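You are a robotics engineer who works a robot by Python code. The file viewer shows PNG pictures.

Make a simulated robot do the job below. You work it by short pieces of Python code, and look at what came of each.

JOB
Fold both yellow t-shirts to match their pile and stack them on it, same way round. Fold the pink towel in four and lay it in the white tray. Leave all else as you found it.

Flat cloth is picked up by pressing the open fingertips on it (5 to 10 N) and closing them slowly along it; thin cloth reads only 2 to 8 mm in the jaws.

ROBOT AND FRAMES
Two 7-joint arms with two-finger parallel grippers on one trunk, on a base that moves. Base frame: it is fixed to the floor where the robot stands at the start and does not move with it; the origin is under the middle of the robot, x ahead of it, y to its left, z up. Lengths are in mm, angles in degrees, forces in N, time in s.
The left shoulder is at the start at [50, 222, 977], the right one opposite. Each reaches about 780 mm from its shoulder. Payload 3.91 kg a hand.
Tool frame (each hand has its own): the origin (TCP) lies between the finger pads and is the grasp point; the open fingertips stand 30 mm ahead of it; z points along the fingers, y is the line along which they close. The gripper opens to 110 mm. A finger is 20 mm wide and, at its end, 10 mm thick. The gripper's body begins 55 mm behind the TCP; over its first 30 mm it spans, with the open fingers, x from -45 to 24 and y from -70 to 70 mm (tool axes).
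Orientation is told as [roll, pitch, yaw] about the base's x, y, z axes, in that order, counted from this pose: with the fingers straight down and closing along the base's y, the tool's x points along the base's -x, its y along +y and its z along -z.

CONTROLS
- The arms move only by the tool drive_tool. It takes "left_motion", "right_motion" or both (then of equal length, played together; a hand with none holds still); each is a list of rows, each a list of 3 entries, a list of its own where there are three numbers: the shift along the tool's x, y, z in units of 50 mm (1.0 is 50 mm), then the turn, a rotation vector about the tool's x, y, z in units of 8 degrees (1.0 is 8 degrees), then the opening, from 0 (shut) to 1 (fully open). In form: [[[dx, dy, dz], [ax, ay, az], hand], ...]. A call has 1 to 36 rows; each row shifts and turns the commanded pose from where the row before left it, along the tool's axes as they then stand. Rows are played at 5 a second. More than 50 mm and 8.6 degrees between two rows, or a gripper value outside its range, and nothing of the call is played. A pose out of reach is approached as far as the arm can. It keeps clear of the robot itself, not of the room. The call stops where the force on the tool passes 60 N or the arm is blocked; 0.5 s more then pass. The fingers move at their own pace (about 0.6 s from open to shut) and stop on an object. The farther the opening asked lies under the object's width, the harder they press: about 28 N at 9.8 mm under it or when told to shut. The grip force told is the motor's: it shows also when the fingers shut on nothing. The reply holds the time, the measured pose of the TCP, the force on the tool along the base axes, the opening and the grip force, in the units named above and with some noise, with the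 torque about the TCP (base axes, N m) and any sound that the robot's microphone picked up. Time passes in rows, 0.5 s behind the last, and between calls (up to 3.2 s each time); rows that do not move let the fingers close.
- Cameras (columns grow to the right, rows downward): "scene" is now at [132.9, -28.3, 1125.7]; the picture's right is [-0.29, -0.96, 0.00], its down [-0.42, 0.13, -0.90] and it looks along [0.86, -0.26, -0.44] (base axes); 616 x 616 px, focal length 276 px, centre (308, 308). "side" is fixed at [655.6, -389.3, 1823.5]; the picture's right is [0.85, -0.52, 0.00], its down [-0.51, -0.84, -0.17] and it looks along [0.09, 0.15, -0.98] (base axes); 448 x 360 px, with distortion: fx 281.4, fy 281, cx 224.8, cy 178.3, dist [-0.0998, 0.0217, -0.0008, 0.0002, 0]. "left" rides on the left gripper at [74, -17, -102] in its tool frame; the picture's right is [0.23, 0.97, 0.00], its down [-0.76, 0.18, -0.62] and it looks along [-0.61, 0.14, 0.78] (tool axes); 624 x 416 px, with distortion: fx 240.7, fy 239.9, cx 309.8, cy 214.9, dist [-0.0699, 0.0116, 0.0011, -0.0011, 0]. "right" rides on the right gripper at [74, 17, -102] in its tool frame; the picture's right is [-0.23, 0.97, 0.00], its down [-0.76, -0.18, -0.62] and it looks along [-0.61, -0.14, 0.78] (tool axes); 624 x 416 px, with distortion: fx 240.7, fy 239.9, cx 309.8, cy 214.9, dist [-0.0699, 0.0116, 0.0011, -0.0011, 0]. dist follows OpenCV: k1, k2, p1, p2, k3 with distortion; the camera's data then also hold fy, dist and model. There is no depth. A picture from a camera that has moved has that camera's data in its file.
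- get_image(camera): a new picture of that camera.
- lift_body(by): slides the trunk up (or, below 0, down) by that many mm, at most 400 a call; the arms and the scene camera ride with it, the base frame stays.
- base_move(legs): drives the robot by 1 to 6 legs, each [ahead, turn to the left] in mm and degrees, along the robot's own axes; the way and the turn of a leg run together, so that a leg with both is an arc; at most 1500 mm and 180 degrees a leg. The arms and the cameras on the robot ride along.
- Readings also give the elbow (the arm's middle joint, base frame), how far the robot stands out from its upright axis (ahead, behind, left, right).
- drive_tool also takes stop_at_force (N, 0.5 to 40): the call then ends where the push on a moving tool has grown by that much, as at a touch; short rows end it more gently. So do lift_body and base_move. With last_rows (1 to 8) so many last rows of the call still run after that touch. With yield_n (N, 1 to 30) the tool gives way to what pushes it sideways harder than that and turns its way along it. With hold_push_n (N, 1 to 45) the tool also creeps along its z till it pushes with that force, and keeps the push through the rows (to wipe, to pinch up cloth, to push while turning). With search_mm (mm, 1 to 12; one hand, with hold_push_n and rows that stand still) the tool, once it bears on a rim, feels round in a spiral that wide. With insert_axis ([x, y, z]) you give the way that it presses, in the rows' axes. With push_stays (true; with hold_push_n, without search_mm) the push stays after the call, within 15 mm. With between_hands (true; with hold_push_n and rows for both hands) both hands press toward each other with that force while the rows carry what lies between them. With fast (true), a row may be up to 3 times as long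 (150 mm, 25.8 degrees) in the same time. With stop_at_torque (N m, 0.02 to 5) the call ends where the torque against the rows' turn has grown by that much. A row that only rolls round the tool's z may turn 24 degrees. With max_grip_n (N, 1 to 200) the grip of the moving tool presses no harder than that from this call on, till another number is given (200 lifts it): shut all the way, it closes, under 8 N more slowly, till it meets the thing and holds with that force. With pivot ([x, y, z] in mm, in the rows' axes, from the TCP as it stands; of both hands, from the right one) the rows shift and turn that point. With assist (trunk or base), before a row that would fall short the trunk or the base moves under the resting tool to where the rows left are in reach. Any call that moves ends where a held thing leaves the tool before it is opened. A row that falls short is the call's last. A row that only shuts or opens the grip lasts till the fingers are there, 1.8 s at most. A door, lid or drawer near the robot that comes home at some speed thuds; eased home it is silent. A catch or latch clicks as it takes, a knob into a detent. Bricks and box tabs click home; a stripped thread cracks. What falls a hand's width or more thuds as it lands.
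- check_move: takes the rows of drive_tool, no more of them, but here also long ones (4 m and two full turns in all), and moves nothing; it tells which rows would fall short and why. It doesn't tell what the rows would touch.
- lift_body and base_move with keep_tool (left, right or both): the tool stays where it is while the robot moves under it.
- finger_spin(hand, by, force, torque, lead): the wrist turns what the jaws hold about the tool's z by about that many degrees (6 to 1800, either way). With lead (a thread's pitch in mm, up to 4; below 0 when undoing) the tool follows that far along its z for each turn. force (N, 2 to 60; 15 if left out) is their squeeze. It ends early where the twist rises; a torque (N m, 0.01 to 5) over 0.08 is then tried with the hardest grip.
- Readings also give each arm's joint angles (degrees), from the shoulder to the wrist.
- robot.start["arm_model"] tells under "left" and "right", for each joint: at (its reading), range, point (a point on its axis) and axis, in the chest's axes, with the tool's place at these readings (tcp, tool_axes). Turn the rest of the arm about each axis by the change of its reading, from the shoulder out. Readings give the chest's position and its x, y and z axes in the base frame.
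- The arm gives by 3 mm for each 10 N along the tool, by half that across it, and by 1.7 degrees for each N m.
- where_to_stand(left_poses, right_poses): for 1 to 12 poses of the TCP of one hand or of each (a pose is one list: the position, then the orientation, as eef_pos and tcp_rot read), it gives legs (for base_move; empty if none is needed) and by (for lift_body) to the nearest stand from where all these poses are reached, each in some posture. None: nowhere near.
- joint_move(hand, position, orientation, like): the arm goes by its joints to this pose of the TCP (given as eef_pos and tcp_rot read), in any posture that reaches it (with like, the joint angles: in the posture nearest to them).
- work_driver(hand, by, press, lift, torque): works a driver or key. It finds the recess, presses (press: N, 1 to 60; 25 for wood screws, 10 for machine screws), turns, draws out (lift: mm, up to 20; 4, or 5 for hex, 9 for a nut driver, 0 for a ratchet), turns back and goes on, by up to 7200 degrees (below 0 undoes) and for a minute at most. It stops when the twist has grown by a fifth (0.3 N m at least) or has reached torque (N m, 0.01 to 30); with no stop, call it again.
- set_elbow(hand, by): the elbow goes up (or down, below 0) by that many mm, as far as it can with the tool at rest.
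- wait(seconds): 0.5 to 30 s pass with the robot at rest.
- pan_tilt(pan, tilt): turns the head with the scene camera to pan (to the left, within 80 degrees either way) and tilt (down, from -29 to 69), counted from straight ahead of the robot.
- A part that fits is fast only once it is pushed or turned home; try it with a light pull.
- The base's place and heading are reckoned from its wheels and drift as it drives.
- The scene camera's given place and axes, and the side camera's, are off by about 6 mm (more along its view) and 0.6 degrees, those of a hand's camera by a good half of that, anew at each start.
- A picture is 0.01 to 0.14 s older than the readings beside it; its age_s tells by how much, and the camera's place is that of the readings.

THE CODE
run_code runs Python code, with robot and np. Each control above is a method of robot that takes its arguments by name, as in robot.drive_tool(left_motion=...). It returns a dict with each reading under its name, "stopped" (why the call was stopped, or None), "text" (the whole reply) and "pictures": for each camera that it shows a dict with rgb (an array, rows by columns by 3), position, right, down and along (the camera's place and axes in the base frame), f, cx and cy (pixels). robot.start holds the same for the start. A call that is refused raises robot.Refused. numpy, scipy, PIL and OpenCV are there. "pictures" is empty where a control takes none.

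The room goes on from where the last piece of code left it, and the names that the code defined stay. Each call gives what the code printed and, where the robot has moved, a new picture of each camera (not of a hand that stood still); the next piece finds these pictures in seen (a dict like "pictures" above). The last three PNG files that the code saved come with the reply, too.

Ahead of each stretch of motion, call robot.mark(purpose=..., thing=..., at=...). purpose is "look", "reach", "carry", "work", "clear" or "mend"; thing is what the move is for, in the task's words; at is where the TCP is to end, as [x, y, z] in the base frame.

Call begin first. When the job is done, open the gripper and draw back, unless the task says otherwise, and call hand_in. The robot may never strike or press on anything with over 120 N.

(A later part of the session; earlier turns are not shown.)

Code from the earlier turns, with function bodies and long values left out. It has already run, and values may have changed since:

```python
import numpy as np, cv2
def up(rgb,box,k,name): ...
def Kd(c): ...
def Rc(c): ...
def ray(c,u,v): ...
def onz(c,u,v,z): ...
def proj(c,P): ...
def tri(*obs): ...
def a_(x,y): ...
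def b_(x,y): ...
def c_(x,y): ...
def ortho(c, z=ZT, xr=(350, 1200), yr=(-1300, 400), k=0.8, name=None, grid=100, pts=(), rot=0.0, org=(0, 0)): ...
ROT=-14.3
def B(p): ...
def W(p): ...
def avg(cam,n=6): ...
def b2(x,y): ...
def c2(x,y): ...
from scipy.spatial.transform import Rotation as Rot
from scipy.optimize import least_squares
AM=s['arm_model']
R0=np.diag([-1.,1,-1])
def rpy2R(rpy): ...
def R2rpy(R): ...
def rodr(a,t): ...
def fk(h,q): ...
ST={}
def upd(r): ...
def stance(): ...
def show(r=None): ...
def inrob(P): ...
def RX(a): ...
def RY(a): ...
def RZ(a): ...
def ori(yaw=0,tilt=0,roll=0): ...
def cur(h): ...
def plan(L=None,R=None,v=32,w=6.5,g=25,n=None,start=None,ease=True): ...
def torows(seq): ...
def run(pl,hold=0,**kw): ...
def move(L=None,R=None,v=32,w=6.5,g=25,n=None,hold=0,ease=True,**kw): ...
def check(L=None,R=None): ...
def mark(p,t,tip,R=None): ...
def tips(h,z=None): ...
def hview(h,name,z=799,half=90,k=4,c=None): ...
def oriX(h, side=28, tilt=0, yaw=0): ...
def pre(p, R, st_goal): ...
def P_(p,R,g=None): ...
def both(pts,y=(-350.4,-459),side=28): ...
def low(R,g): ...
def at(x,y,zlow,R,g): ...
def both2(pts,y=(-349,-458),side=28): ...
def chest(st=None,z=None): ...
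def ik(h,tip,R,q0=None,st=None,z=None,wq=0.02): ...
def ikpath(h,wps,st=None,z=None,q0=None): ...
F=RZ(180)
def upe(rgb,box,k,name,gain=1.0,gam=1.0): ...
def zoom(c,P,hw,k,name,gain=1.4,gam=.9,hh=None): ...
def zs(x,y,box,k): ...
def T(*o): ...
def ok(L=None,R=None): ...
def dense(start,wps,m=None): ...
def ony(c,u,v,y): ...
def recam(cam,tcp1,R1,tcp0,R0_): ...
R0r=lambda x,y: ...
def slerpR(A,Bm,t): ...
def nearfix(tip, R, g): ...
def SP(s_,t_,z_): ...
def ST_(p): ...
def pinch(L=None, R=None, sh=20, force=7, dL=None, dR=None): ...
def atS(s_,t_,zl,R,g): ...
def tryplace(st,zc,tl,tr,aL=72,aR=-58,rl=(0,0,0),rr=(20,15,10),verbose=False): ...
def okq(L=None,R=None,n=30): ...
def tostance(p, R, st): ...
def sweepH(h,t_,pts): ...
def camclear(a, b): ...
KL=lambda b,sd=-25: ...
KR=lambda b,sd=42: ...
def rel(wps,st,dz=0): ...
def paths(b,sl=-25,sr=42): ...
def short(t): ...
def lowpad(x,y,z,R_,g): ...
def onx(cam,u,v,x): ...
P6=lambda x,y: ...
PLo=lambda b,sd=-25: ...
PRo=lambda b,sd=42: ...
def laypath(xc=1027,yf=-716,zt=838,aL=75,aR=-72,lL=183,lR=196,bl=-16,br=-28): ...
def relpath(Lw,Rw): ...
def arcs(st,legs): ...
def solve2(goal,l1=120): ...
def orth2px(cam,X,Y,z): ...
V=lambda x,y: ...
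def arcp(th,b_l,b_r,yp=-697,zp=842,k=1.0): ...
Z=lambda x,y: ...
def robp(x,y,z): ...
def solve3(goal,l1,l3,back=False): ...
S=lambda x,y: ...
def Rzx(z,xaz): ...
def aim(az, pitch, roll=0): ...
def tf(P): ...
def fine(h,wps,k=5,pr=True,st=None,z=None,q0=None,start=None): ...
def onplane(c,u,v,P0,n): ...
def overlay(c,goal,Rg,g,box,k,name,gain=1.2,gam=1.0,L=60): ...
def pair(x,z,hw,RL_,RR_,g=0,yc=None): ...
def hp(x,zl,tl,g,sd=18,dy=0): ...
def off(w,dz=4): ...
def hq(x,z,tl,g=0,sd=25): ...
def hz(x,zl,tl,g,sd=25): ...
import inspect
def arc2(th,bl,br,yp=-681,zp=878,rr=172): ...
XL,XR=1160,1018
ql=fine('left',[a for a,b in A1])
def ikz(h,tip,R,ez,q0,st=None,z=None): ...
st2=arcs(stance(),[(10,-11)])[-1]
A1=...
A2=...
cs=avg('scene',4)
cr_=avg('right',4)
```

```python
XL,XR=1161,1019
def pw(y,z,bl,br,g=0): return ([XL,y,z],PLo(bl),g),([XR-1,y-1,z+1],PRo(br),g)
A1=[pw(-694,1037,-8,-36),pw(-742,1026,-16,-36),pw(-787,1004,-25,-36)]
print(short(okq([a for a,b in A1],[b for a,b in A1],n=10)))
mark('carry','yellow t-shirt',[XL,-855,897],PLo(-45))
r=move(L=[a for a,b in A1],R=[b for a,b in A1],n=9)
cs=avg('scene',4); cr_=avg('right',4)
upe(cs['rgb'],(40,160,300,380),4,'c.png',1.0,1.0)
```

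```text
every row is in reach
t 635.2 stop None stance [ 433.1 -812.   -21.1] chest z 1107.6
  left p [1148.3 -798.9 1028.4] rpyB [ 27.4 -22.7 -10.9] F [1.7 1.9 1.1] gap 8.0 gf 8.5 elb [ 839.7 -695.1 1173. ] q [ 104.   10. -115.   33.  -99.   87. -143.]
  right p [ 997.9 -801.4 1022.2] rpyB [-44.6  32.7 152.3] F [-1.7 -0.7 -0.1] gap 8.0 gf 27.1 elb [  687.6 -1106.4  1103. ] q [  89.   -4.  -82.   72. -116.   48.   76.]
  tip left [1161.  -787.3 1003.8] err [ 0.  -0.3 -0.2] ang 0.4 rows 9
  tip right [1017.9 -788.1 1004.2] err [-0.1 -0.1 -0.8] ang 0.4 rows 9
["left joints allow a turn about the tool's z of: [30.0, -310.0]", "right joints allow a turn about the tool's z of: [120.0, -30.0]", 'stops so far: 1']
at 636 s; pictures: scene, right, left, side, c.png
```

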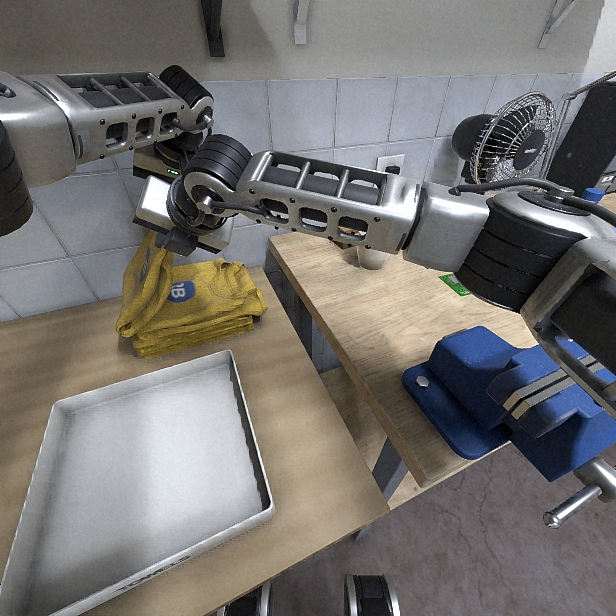

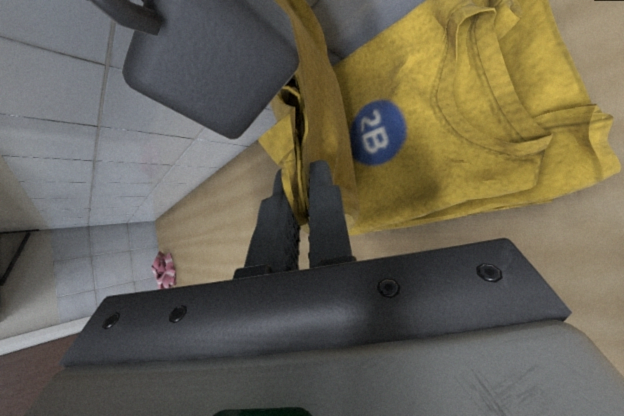

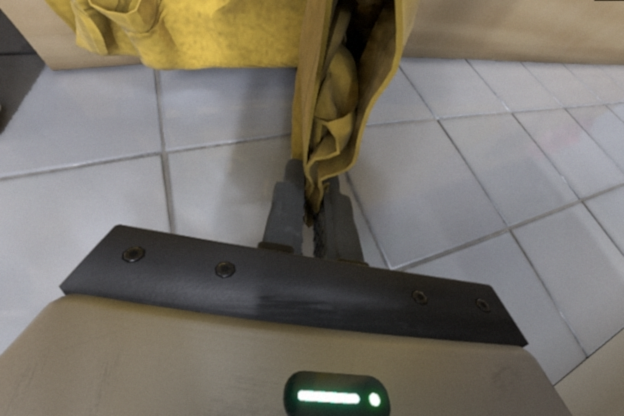

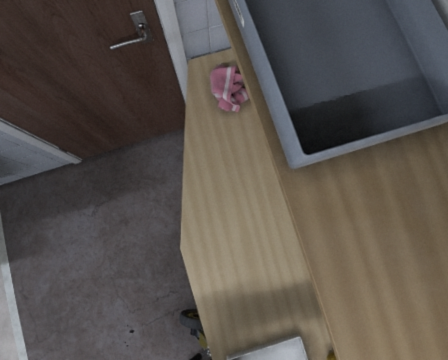

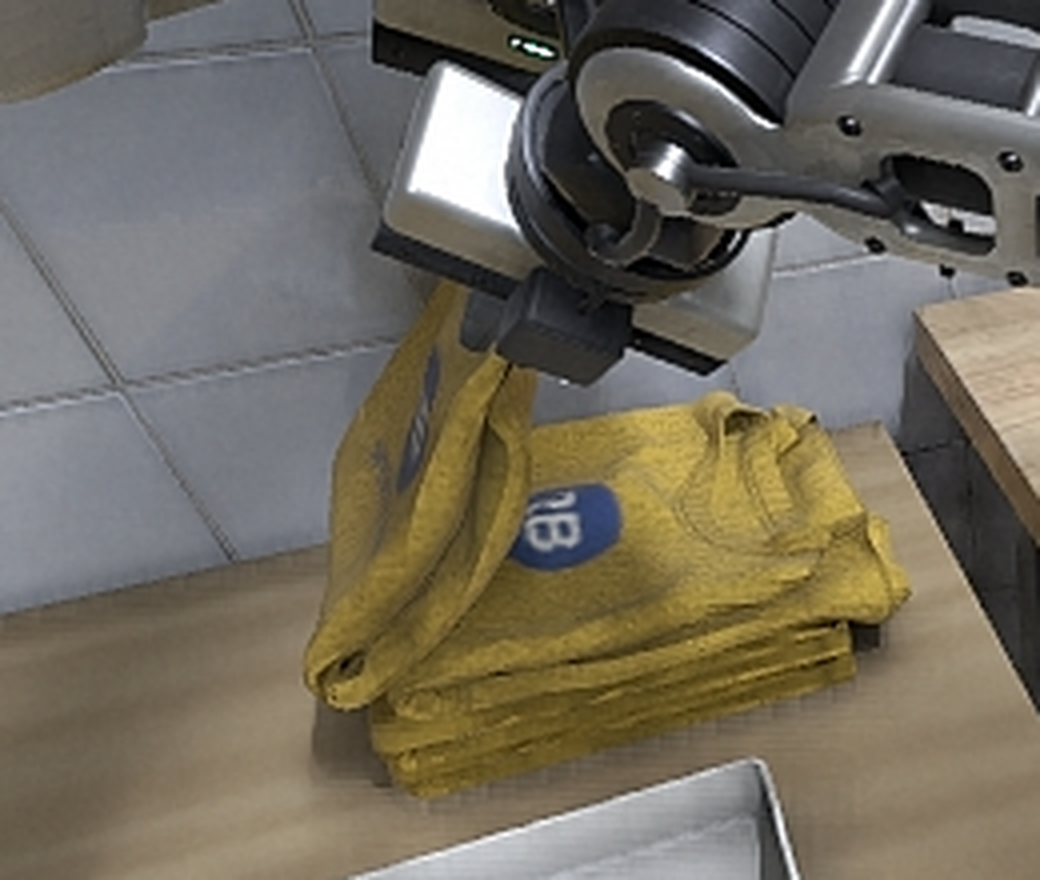

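```python
for nm,(u,v) in dict(f2=(304,675),f2b=(345,710),f1=(384,700),p=(371,745),pb=(400,785),pr=(856,670),hem=(910,597)).items():
    print(nm,onx(cs,40+u/4-.4,160+v/4-.4,978))
mark('carry','yellow t-shirt',[XL,-862,897],PLo(-45))
r=robot.set_elbow(hand='right',by=90); upd(r); show(); print(r['stopped'])
r=robot.base_move(legs=[[10,-11]],keep_tool='both'); upd(r); show(); print(r['stopped'],cur('left')[0],cur('right')[0])
```

```text
f2 [ 978.  -669.   886.1]
f2b [ 978.  -675.   861.3]
f1 [ 978.  -691.   861.5]
p [ 978.  -676.1  836.8]
pb [ 978.  -677.2  806.8]
pr [ 978.  -898.8  802.7]
hem [ 978.  -932.9  844.3]
t 637.1 stop None stance [ 433.1 -812.   -21.1] chest z 1108.3
  left p [1148.3 -799.4 1028.1] rpyB [ 27.3 -22.7 -10.9] F [1.5 1.6 1.2] gap 8.0 gf 8.2 elb [ 840.7 -694.9 1174. ] q [ 104.   10. -115.   33.  -99.   87. -143.]
  right p [ 997.9 -800.6 1021.6] rpyB [-44.6  32.6 152.3] F [-2.3 -0.7  1.2] gap 8.0 gf 27.1 elb [  677.1 -1089.5  1198. ] q [ 109.   -6. -110.   72.  -94.   27.   85.]
None
t 640.8 stop stopped in leg 1: the robot was blocked (the scanner: something stands in the base's way); the commanded pose is now the measured one stance [ 436.1 -812.8  -27.5] chest z 1108.3
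  left p [1147.6 -794.9 1028.5] rpyB [ 27.  -22.3 -10.7] F [ 0.9 -0.8 -0.1] gap 8.0 gf 8.7 elb [ 868.9 -659.8 1191. ] q [ 109.   26. -116.   53. -100.   89. -134.]
  right p [ 997.3 -798.  1021.7] rpyB [-44.6  32.6 152.2] F [-2.8 -3.   0.2] gap 8.0 gf 26.9 elb [  663.9 -1078.4  1182. ] q [ 106.  -14. -106.   65.  -90.   29.   76.]
stopped in leg 1: the robot was blocked (the scanner: something stands in the base's way); the commanded pose is now the measured one [1160.1 -783.4 1003.8] [1017.3 -784.7 1003.7]
at 641 s; pictures: scene, right, left, side
```

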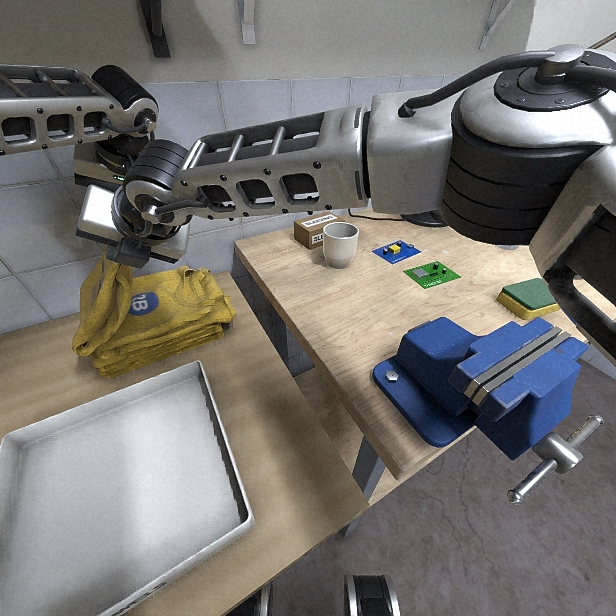

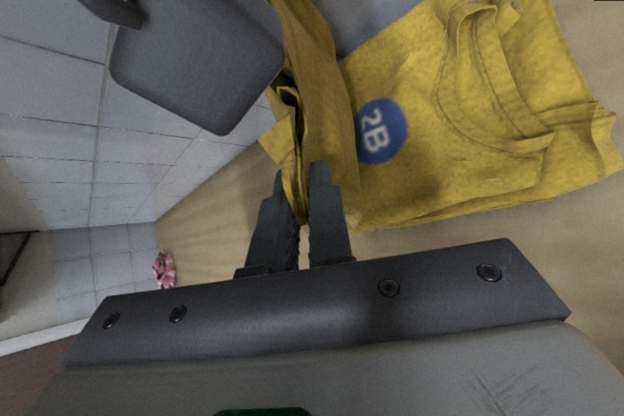

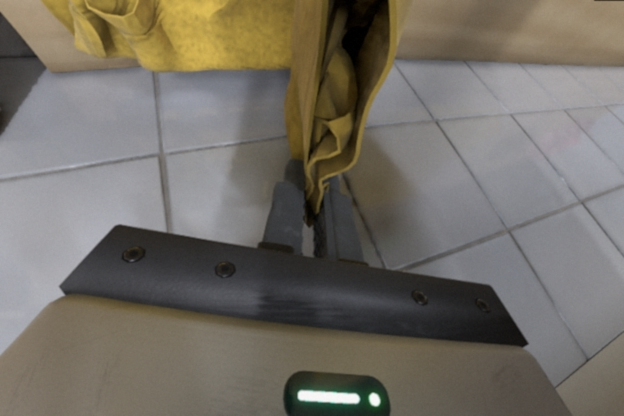

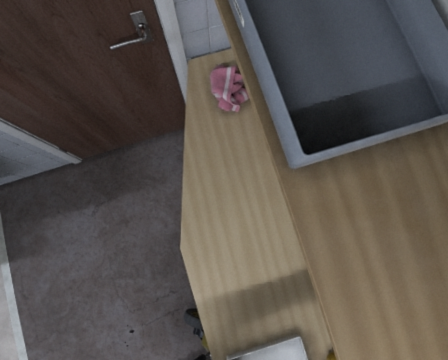

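```python
cs=avg('scene',4); cr_=avg('right',4)
upe(cs['rgb'],(20,200,280,400),4,'c.png',1.0,1.0)
ortho(cs,z=800,xr=(800,1250),yr=(-1050,-550),k=1.6,name='a.png',rot=ROT,grid=50)
for bl in (-20,-25,-30,-35,-40):
    for y in (-862,-880):
        a,b=pw(y,898,bl,-40); q,e,an,pts=ik('left',a[0],a[1]); print(bl,y,q.round(),round(e,1),camclear(a,b))
```

```text
-20 -862 [  96.   14. -115.   38. -100.   79. -129.] 0.0 26.5
-20 -880 [  94.    9. -115.   30.  -99.   79. -132.] 0.0 26.5
-25 -862 [  94.    9. -117.   31. -101.   81. -133.] 0.0 26.8
-25 -880 [  91.    2. -116.   18. -100.   81. -139.] 0.0 26.8
-30 -862 [  91.    2. -118.   20. -102.   83. -139.] 0.0 26.8
-30 -880 [  88.   -4. -118.    8. -101.   82. -144.] 3.2 26.8
-35 -862 [  87.   -4. -120.    8. -103.   84. -145.] 2.6 26.7
-35 -880 [  87.   -5. -120.    8. -103.   83. -144.] 7.4 26.7
-40 -862 [  86.   -5. -121.    8. -106.   85. -145.] 6.6 26.2
-40 -880 [  86.   -6. -121.    8. -106.   84. -145.] 11.5 26.2
at 645 s; pictures: c.png, a.png
```

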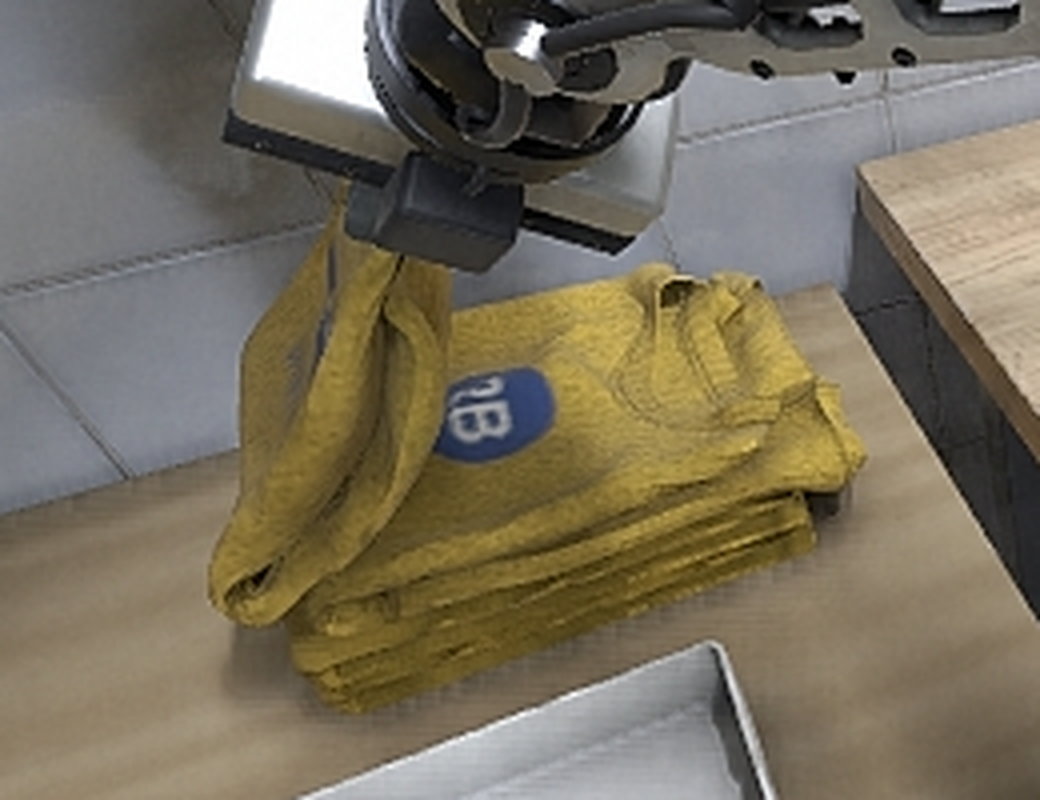

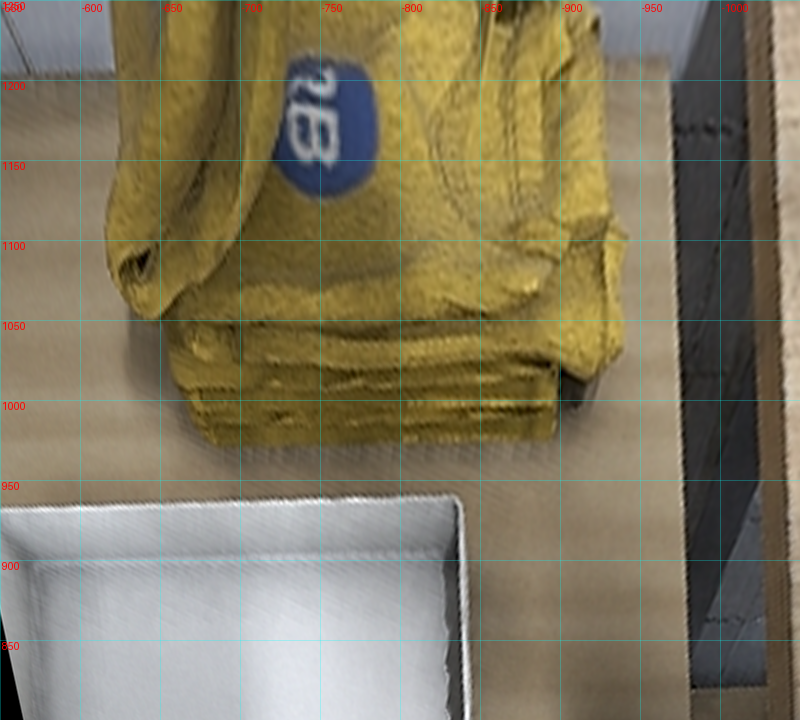

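```python
A2=[pw(-812,994,-28,-38),pw(-837,957,-30,-39),pw(-851,921,-31,-40),pw(-854,901,-31,-41)]
print(short(okq([a for a,b in A2],[b for a,b in A2],n=10)))
q=np.array(ST['right_joint angles'])
fine('right',[b for a,b in A2])
r=move(L=[a for a,b in A2[:2]],R=[b for a,b in A2[:2]],n=5)
print(B(ST['right_elbow']) if 'right_elbow' in ST else None)
```

```text
every row is in reach
[1018 -813  995] q [ 105.   -9. -107.   68.  -90.   26.   75.] err 0.0 0.0 elb [  660. -1104.  1176.] wr [ 871. -914. 1124.]
[1018 -838  958] q [ 101.   -6. -110.   70.  -94.   21.   76.] err 0.0 0.0 elb [  658. -1122.  1157.] wr [ 871. -941. 1085.]
[1018 -852  922] q [  97.   -5. -113.   70.  -97.   17.   77.] err 0.0 0.0 elb [  658. -1131.  1136.] wr [ 871. -957. 1047.]
[1018 -855  902] q [  94.   -4. -114.   69.  -99.   15.   78.] err 0.0 0.0 elb [  659. -1132.  1123.] wr [ 871. -962. 1025.]
t 649.7 stop None stance [ 436.1 -812.8  -27.5] chest z 1108.3
  left p [1148.  -850.3  980.2] rpyB [ 32.3 -21.4 -13. ] F [ 1.8 -0.1  0.4] gap 8.0 gf 7.8 elb [ 861.5 -736.  1151. ] q [ 100.   12. -118.   36. -101.   88. -136.]
  right p [ 998.1 -852.4  975.2] rpyB [-47.3  31.6 150.5] F [-2.2 -0.  -1. ] gap 8.0 gf 27.3 elb [  658.8 -1123.1  1156. ] q [ 101.   -6. -110.   70.  -95.   22.   76.]
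  tip left [1160.6 -836.8  956.6] err [-0.4  0.2 -0.4] ang 0.2 rows 5
  tip right [1018.2 -838.5  957.9] err [ 0.2 -0.5 -0.1] ang 0.3 rows 5
["left joints allow a turn about the tool's z of: [30.0, -310.0]", "right joints allow a turn about the tool's z of: [130.0, -40.0]", 'stops so far: 2']
[  658.8 -1123.1  1156. ]
at 650 s; pictures: scene, right, left, side
```

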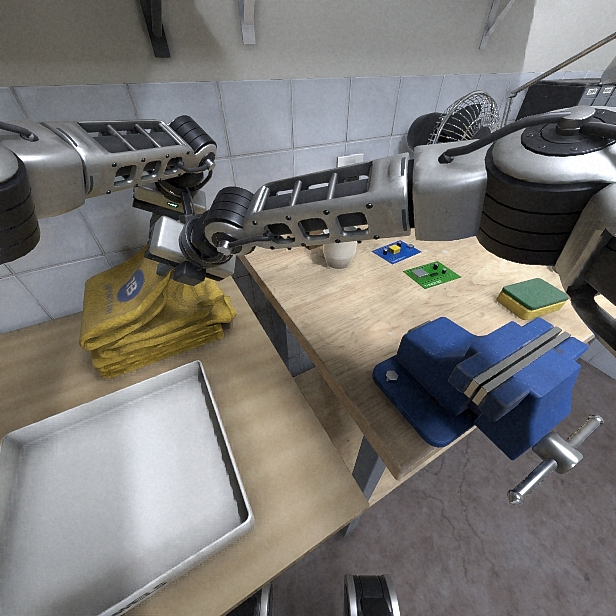

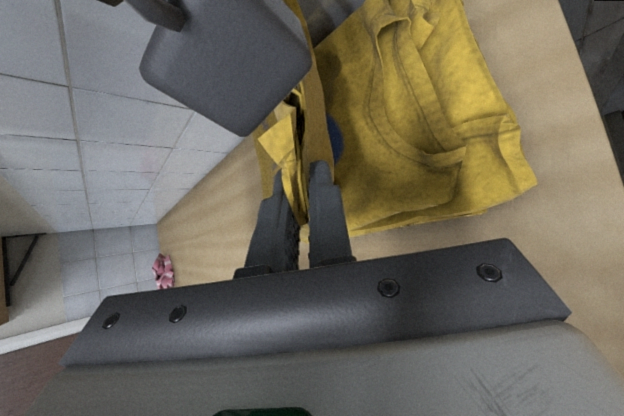

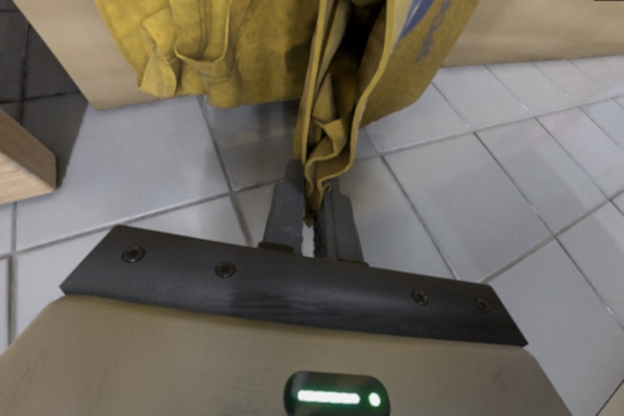

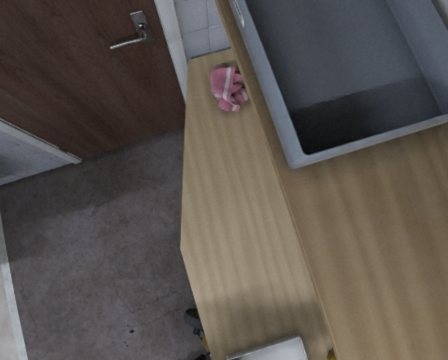

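```python
r=move(L=[a for a,b in A2[2:]],R=[b for a,b in A2[2:]],n=4)
cs=avg('scene',4)
upe(cs['rgb'],(20,200,280,400),4,'c.png',1.0,1.0)
```

```text
t 652.5 stop None stance [ 436.1 -812.8  -27.5] chest z 1108.6
  left p [1148.9 -867.6  924.3] rpyB [ 33.6 -21.3 -13.3] F [-0.   0.4  1.8] gap 8.0 gf 9.0 elb [ 849.3 -773.2 1108. ] q [  92.    4. -118.   22. -102.   84. -138.]
  right p [ 997.5 -868.7  919.1] rpyB [-49.4  30.2 149.4] F [-3.5 -1.7  1.1] gap 8.0 gf 27.3 elb [  659.1 -1132.3  1124. ] q [  94.   -4. -114.   69. -100.   15.   79.]
  tip left [1161.5 -853.5  901. ] err [0.5 0.5 0. ] ang 0.2 rows 4
  tip right [1017.5 -854.1  902.2] err [-0.5  0.9  0.2] ang 0.2 rows 4
["left joints allow a turn about the tool's z of: [30.0, -310.0]", "right joints allow a turn about the tool's z of: [140.0, -40.0]", 'stops so far: 2']
at 653 s; pictures: scene, right, left, side, c.png
```

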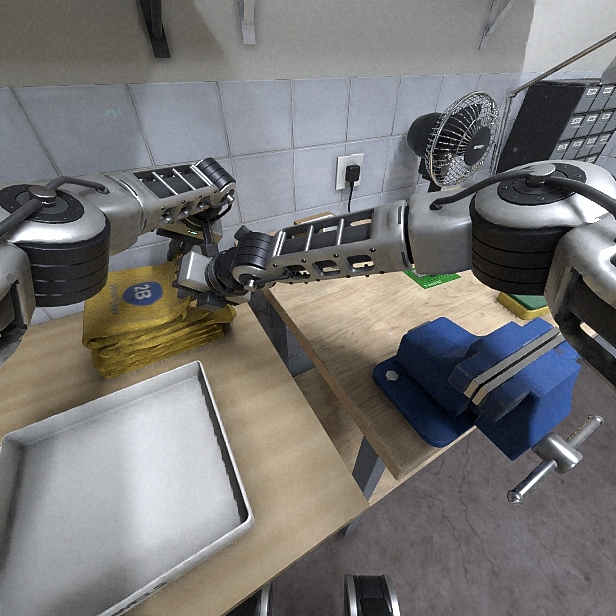

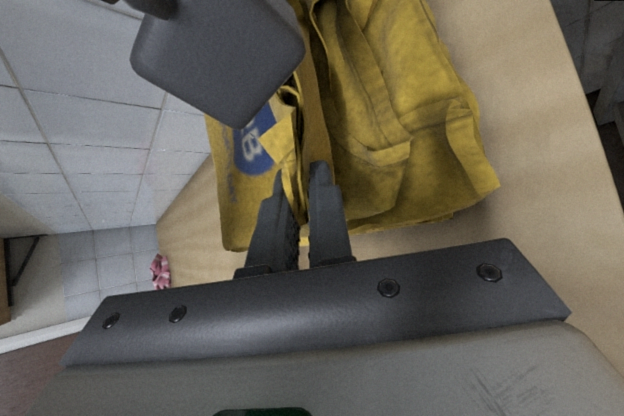

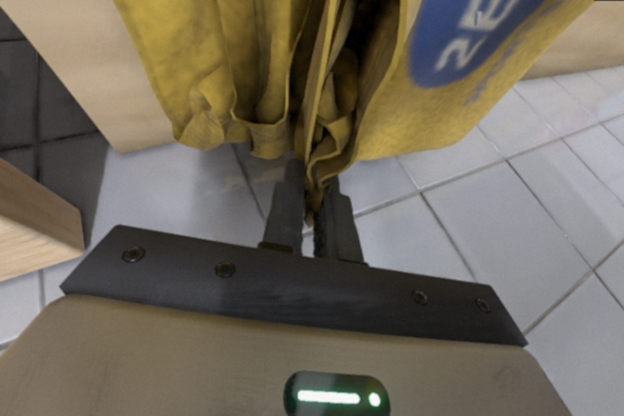

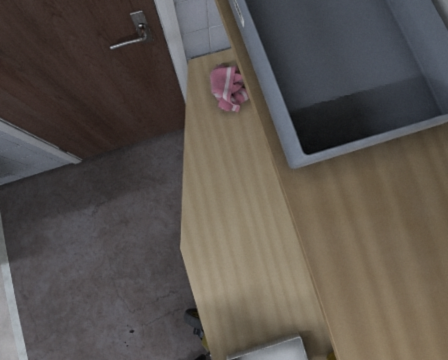

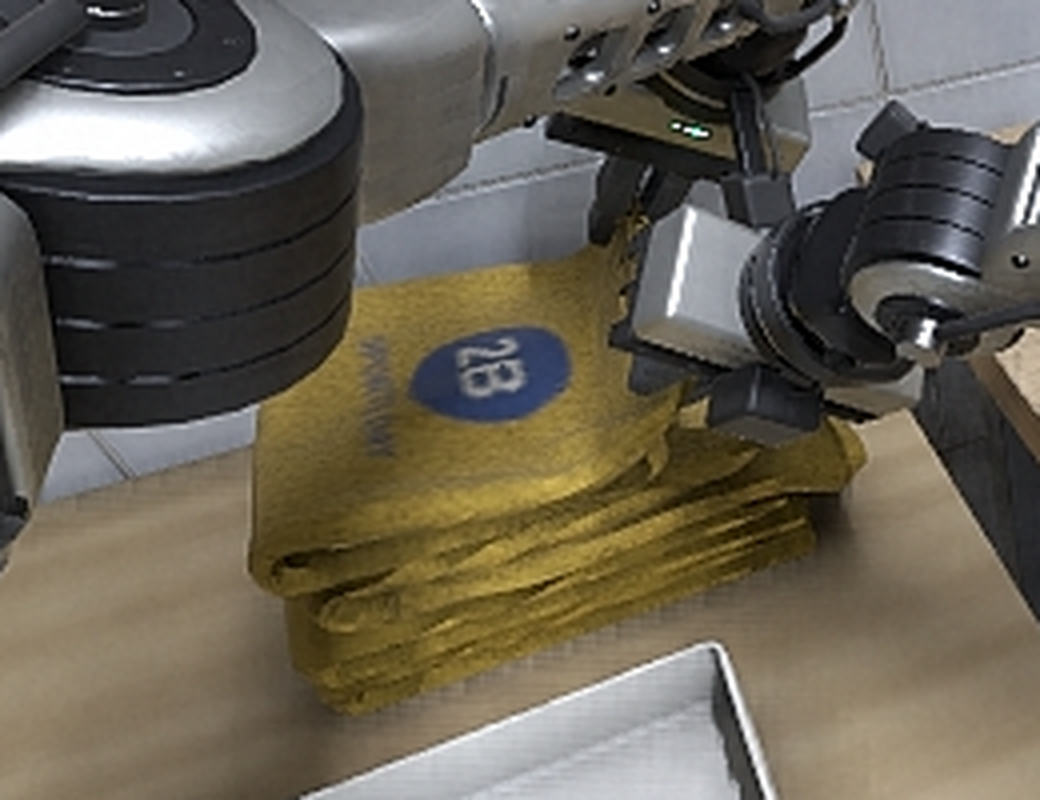

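```python
for nm,(u,v) in dict(f2=(249,560),f2b=(275,594),f1=(305,610),p=(288,650),pb=(325,695),pr=(815,545)).items():
    print(nm,onx(cs,20+u/4-.4,200+v/4-.4,978))
cr_=avg('right',4); cl_=avg('left',4)
print(T((cs,20+262/4,200+575/4),(cr_,228,248)))
print(T((cs,141.5,293.5),(cl_,470,15)))
ortho(cl_,z=885,xr=(1000,1250),yr=(-950,-600),k=2.2,name='b.png',rot=ROT,grid=50)
```

```text
f2 [ 978.  -687.   897.5]
f2b [ 978.  -686.4  876.8]
f1 [ 978.  -691.3  863.6]
p [ 978.  -676.7  845. ]
pb [ 978.  -676.2  812.3]
pr [ 978.  -895.2  800.4]
[ 980.  -686.   890.6] [array([-1.9, -1.9]), array([3.3, 1.2])]
[ 980.  -686.   890.6]
[1076.2 -777.2  886.4] [array([0.6, 0.6]), array([1.4, 3.2])]
[1076.2 -777.2  886.4]
at 657 s; pictures: b.png
```

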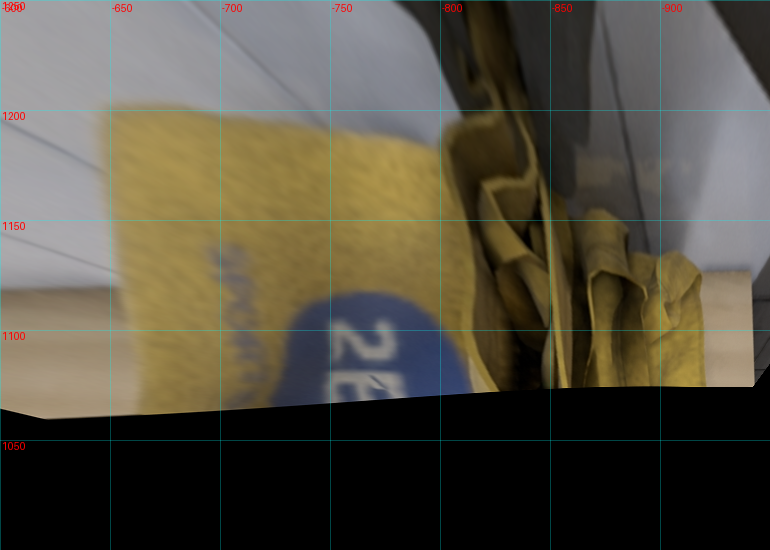

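```python
A3=[pw(-869,910,-28,-40,38),pw(-892,919,-23,-38,38),pw(-896,985,-20,-34,38)]
print([float(camclear(a,b)) for a,b in A3],short(okq([a for a,b in A3],[b for a,b in A3],n=10)))
mark('clear','yellow t-shirt',A3[-1][0][0],A3[-1][0][1])
r=move(L=[a for a,b in A3],R=[b for a,b in A3],v=20,g=13)
cs=avg('scene',4); cr_=avg('right',4)
upe(cs['rgb'],(20,200,280,400),4,'c.png',1.0,1.0)
```

```text
[26.8, 26.8, 26.8] every row is in reach
t 663.0 stop None stance [ 436.1 -812.8  -27.5] chest z 1108.3
  left p [1147.2 -905.5 1010.7] rpyB [ 22.2 -23.4  -9.5] F [2.1 0.6 0.3] gap 37.6 gf 0.0 elb [ 831.2 -799.5 1142.1] q [  98.   -2. -105.   10. -105.   86. -146.]
  right p [ 999.3 -910.1 1004.3] rpyB [-42.8  33.4 153.2] F [-3.1  0.8 -1.7] gap 37.8 gf 0.1 elb [  641.7 -1157.3  1171. ] q [ 103.    2. -107.   72.  -85.   27.   62.]
  tip left [1160.  -896.1  985.2] err [-1.  -0.1  0.2] ang 0.4 rows 9
  tip right [1019.4 -897.3  985.9] err [ 1.4 -0.3 -0.1] ang 0.6 rows 9
["left joints allow a turn about the tool's z of: [20.0, -320.0]", "right joints allow a turn about the tool's z of: [200.0, -40.0]", 'stops so far: 2']
at 663 s; pictures: scene, right, left, side, c.png
```

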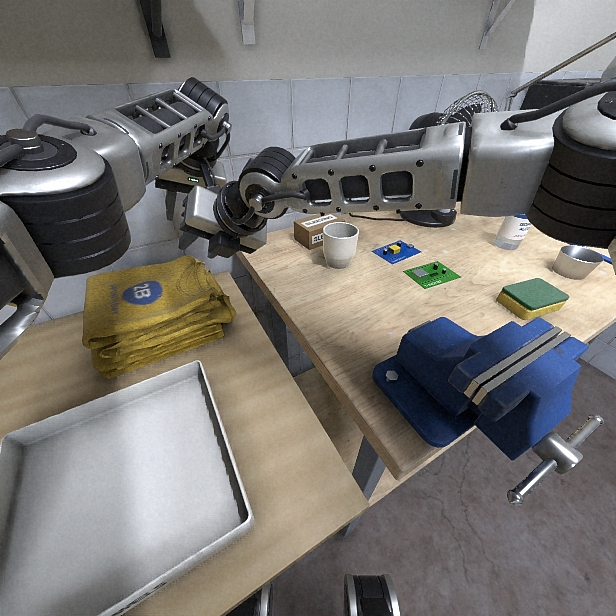

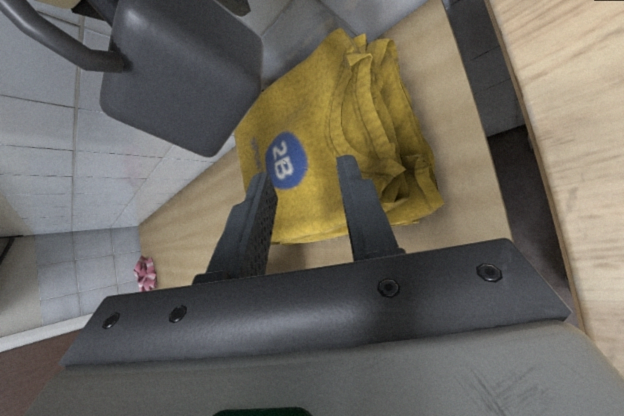

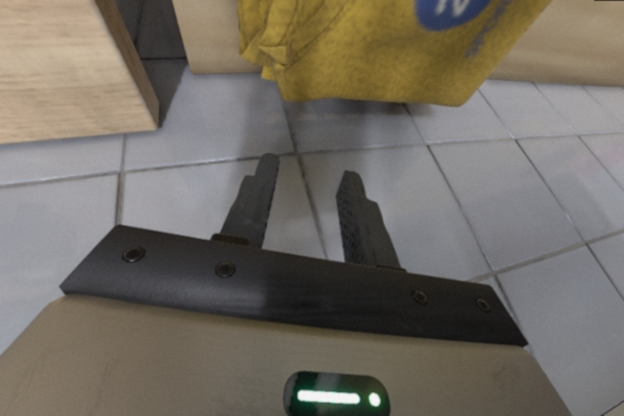

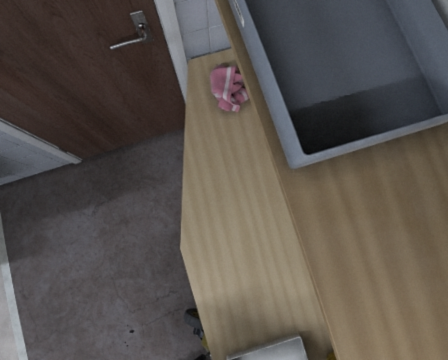

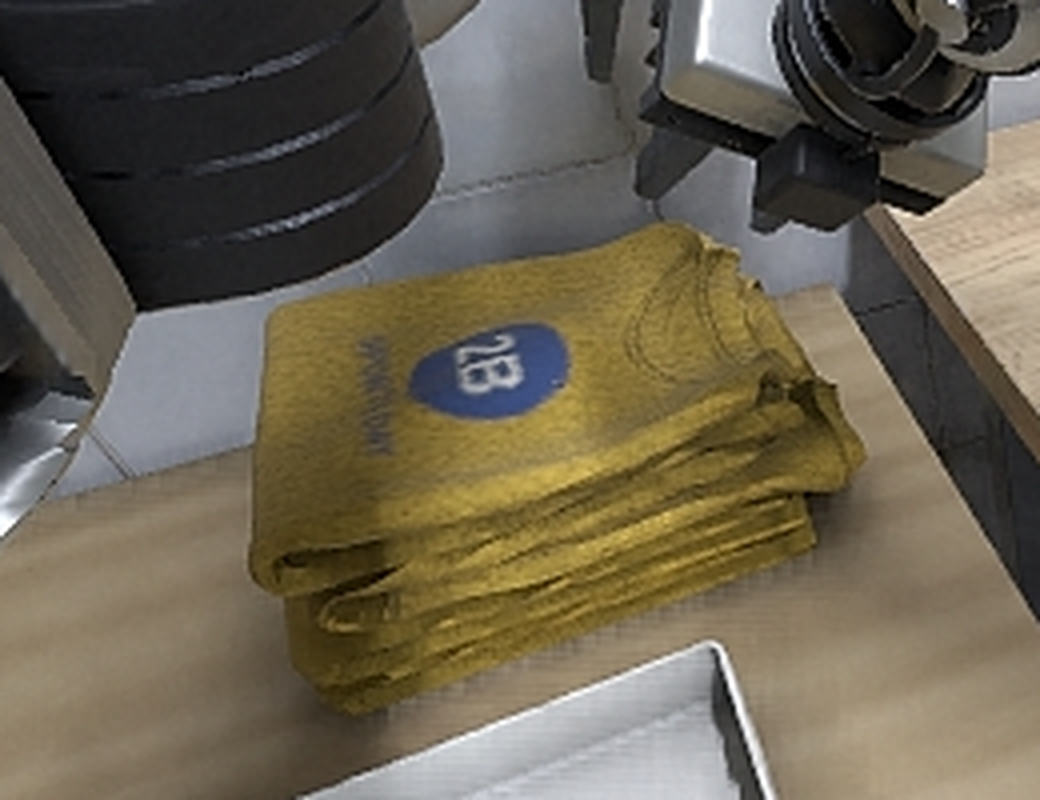

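```python
ortho(cr_,z=893,xr=(900,1250),yr=(-1000,-620),k=2.2,name='b.png',rot=ROT,grid=50)
sd=avg('side',8)
ortho(sd,z=820,xr=(780,1150),yr=(100,500),k=2.4,name='a.png',rot=ROT,grid=50)
print(stance()); show()
for h in ('left','right'): print(AM[h]['range'])
```

```text
[ 436.1 -812.8  -27.5]
t 663.0 stop None stance [ 436.1 -812.8  -27.5] chest z 1108.3
  left p [1147.2 -905.5 1010.7] rpyB [ 22.2 -23.4  -9.5] F [2.1 0.6 0.3] gap 37.6 gf 0.0 elb [ 831.2 -799.5 1142.1] q [  98.   -2. -105.   10. -105.   86. -146.]
  right p [ 999.3 -910.1 1004.3] rpyB [-42.8  33.4 153.2] F [-3.1  0.8 -1.7] gap 37.8 gf 0.1 elb [  641.7 -1157.3  1171. ] q [ 103.    2. -107.   72.  -85.   27.   62.]
[[-66.0, 170.0], [-23.0, 147.0], [-147.0, 147.0], [2.0, 144.0], [-164.0, 164.0], [-115.0, 115.0], [-172.0, 172.0]]
[[-66.0, 170.0], [-23.0, 147.0], [-147.0, 147.0], [2.0, 144.0], [-164.0, 164.0], [-115.0, 115.0], [-172.0, 172.0]]
at 663 s; pictures: b.png, a.png
```

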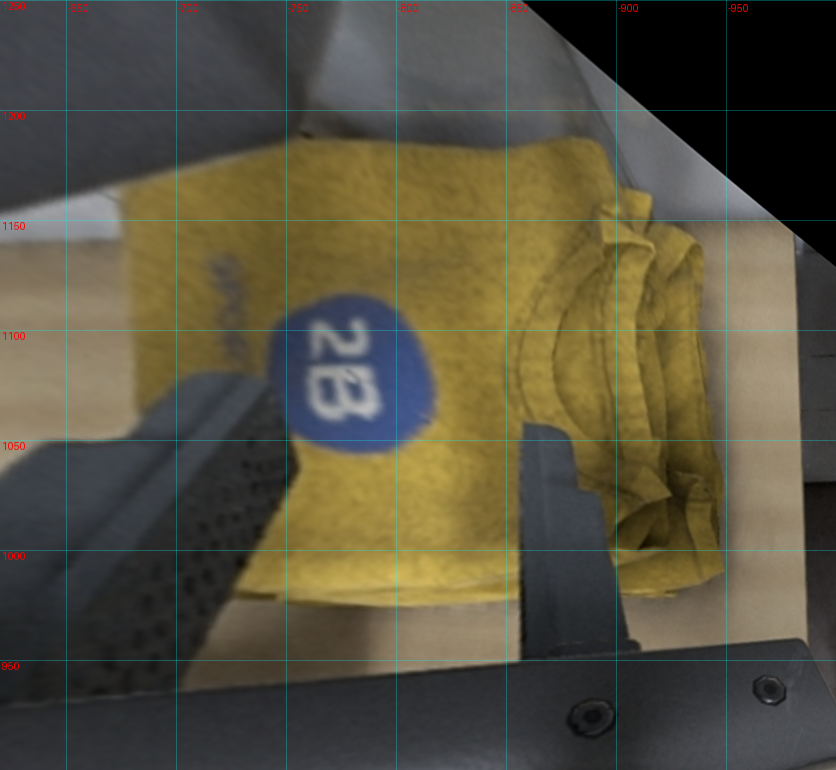

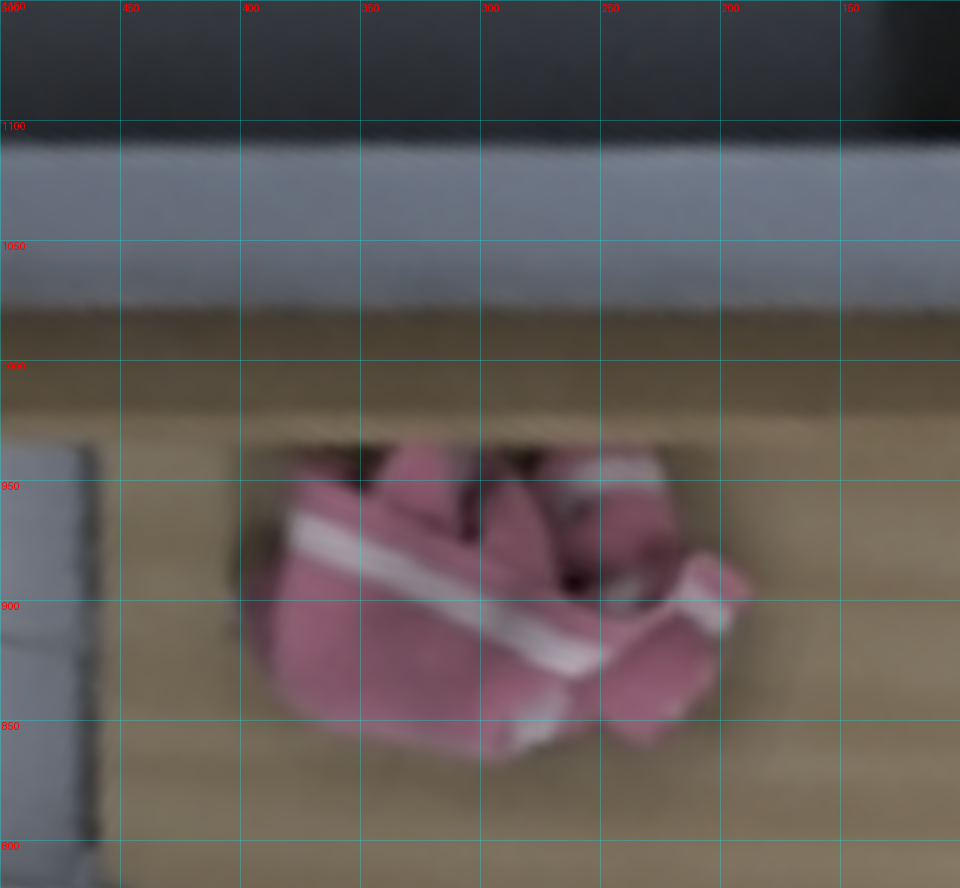

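```python
print([ony(sd,u,v,490).round() for u,v in ((140,12),(146,38))], ony(sd,112,47,435).round(), ony(sd,143,38,435).round())
for g in ([440,-90,25],):
    for l1,l3 in ((-200,200),(-250,250),(-150,150)):
        st=stance()
        f=lambda v:arcs(st,[(l1,v[0]),(v[1],0),(l3,g[2]-st[2]-v[0])])[-1,:2]-g[:2]
        v=least_squares(f,[100,600]).x; lg=[(l1,v[0]),(v[1],0),(l3,g[2]-st[2]-v[0])]; print(np.round(lg,1).tolist()); print(arcs(st,lg)[::5].round().tolist())
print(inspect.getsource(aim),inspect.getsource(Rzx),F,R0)
```

```text
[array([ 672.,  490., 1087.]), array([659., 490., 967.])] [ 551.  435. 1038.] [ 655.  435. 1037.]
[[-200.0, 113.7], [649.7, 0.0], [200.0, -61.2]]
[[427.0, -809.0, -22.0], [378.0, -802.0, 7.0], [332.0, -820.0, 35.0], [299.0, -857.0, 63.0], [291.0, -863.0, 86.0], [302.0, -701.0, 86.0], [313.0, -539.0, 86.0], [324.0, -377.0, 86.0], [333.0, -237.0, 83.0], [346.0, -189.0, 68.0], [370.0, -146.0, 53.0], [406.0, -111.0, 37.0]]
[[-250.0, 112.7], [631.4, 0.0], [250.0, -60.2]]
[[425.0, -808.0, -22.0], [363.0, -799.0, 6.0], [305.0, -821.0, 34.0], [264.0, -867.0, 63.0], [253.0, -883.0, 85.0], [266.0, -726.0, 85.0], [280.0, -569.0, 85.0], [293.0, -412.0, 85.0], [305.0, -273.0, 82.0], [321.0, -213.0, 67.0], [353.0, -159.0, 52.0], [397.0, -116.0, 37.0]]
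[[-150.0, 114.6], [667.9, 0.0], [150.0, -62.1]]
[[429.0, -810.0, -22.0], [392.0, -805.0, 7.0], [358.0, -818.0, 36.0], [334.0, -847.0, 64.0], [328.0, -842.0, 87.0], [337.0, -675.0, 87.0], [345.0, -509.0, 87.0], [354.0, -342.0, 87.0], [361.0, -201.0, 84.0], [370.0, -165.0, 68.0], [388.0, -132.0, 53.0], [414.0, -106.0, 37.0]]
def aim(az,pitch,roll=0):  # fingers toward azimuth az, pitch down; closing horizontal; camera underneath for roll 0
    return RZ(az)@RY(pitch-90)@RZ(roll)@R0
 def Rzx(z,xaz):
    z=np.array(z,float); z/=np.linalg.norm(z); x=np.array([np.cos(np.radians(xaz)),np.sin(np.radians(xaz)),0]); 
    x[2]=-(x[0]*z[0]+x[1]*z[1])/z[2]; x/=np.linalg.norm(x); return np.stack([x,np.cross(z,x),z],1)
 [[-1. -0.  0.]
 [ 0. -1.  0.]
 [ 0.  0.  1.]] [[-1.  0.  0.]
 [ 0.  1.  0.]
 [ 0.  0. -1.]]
at 663 s; pictures: none, as the robot has not moved
```

```python
mark('clear','yellow t-shirt',[30,-190,985])
r=robot.base_move(legs=[[-250,108]]); upd(r); show(); print(r['stopped'])
st=stance(); h=st[2]
WL=[(robp(520,150,1010),ori(h+5,10),50)]
WR=[(robp(500,-30,1000),RZ(h+27.5)@PRo(-20),38),(robp(460,-230,1000),aim(h+15,45,180),50)]
fine('left',WL); fine('right',WR); print(short(okq(WL,WR,n=16)))
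```

```text
t 668.0 stop None stance [ 246.9 -903.6   77.9] chest z 1109.7
  left p [ 150.4 -195.3 1010.6] rpyB [ 22.1 -23.5  96. ] F [-0.5  1.8  0.4] gap 37.6 gf 0.1 elb [ 132.7 -528.6 1142. ] q [  97.   -2.  -96.    9. -113.   87. -146.]
  right p [ 194.1 -337.  1003.8] rpyB [ -42.8   33.4 -101.6] F [ 0.9 -4.8 -1.4] gap 37.8 gf 0.1 elb [ 526.5 -616.  1171. ] q [ 103.    2. -107.   72.  -85.   27.   62.]
None
[ 209. -364. 1010.] q [  99.   32.  -81.   87.  -92.   99. -121.] err 0.0 0.0 elb [ -46. -526. 1155.] wr [ 205. -402. 1227.]
[ 381. -421. 1000.] q [ 120.   39. -118.  113.  -95.   32.   62.] err 0.0 0.0 elb [ 689. -728. 1224.] wr [ 474. -548. 1154.]
[ 568. -502. 1000.] q [ 136.   71. -129.  134. -113.   54.   55.] err 0.0 0.0 elb [ 764. -876. 1179.] wr [ 576. -657. 1155.]
every row is in reach
at 668 s; pictures: scene, right, left, side
```

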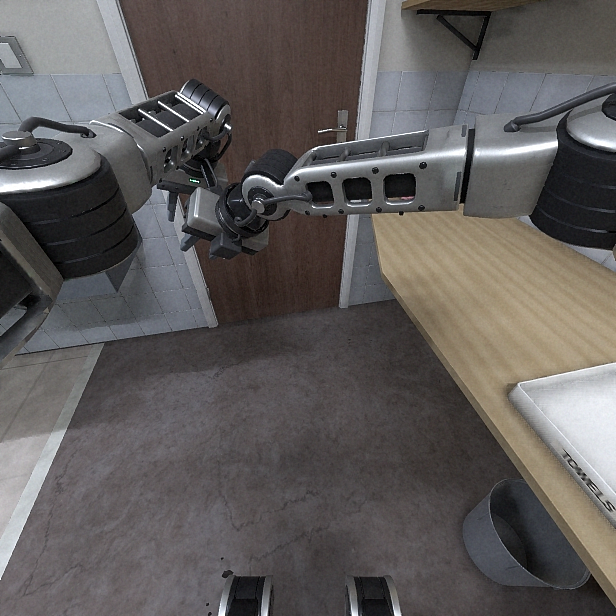

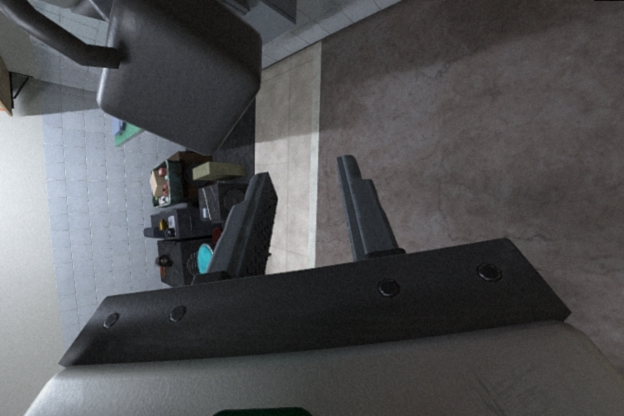

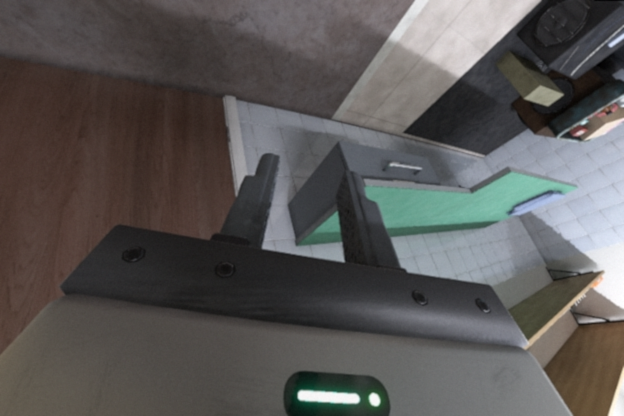

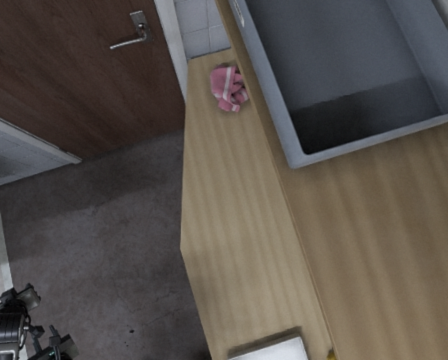

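```python
cl=cur('left')
WL=[(cl[0]*0.7+0.3*robp(520,190,1010),slerpR(cl[1],ori(h+5,10),0.3),42),(robp(520,150,1010),ori(h+5,10),50)]
WR=[(robp(535,0,985),RZ(h+27.5-15)@PRo(-25),42),(robp(540,-230,970),aim(h+15,45,180),50)]
pl=plan(WL,WR); cc=[float(camclear(a,b)) for a,b in zip(pl['left'],pl['right'])]; print(cc)
fine('right',WR); t=okq(WL,WR,n=16); print(short(t))
g=[440,-90,25]; st=stance()
f=lambda v:arcs(st,[(v[2],v[0]),(250,g[2]-st[2]-v[0])])[-1,:2]-g[:2]
v=least_squares(f,[5,0,600]).x; lg=[[round(v[2]),round(v[0],1)],[250,round(g[2]-st[2]-v[0],1)]]; print(lg); P=arcs(st,lg); print(P[::4].round().tolist())
print([ (RZ(p[2])@np.array([520,150,0])+[p[0],p[1],0])[:2].round().tolist() for p in P[19::4]])
```

```text
[24.4, 31.0, 39.1, 37.5, 41.9, 56.2, 77.1, 102.4, 133.1, 162.5, 187.8, 210.9, 234.3, 257.5, 279.4, 289.9]
[ 359. -380.  985.] q [ 116.   29. -117.  108. -114.   36.   94.] err 0.0 0.0 elb [ 653. -689. 1219.] wr [ 429. -527. 1133.]
[ 585. -424.  970.] q [ 130.   57. -135.  116. -114.   39.   57.] err 0.0 0.0 elb [ 741. -812. 1210.] wr [ 593. -579. 1125.]
every row is in reach
[[619, np.float64(12.0)], [250, np.float64(-64.9)]]
[[253.0, -873.0, 78.0], [275.0, -752.0, 81.0], [292.0, -629.0, 83.0], [304.0, -506.0, 86.0], [311.0, -382.0, 88.0], [313.0, -277.0, 87.0], [321.0, -228.0, 74.0], [341.0, -182.0, 61.0], [370.0, -141.0, 48.0], [408.0, -108.0, 35.0]]
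[[164.0, 231.0], [290.0, 301.0], [429.0, 340.0], [573.0, 348.0], [715.0, 323.0], [848.0, 266.0]]
at 668 s; pictures: scene, side
```

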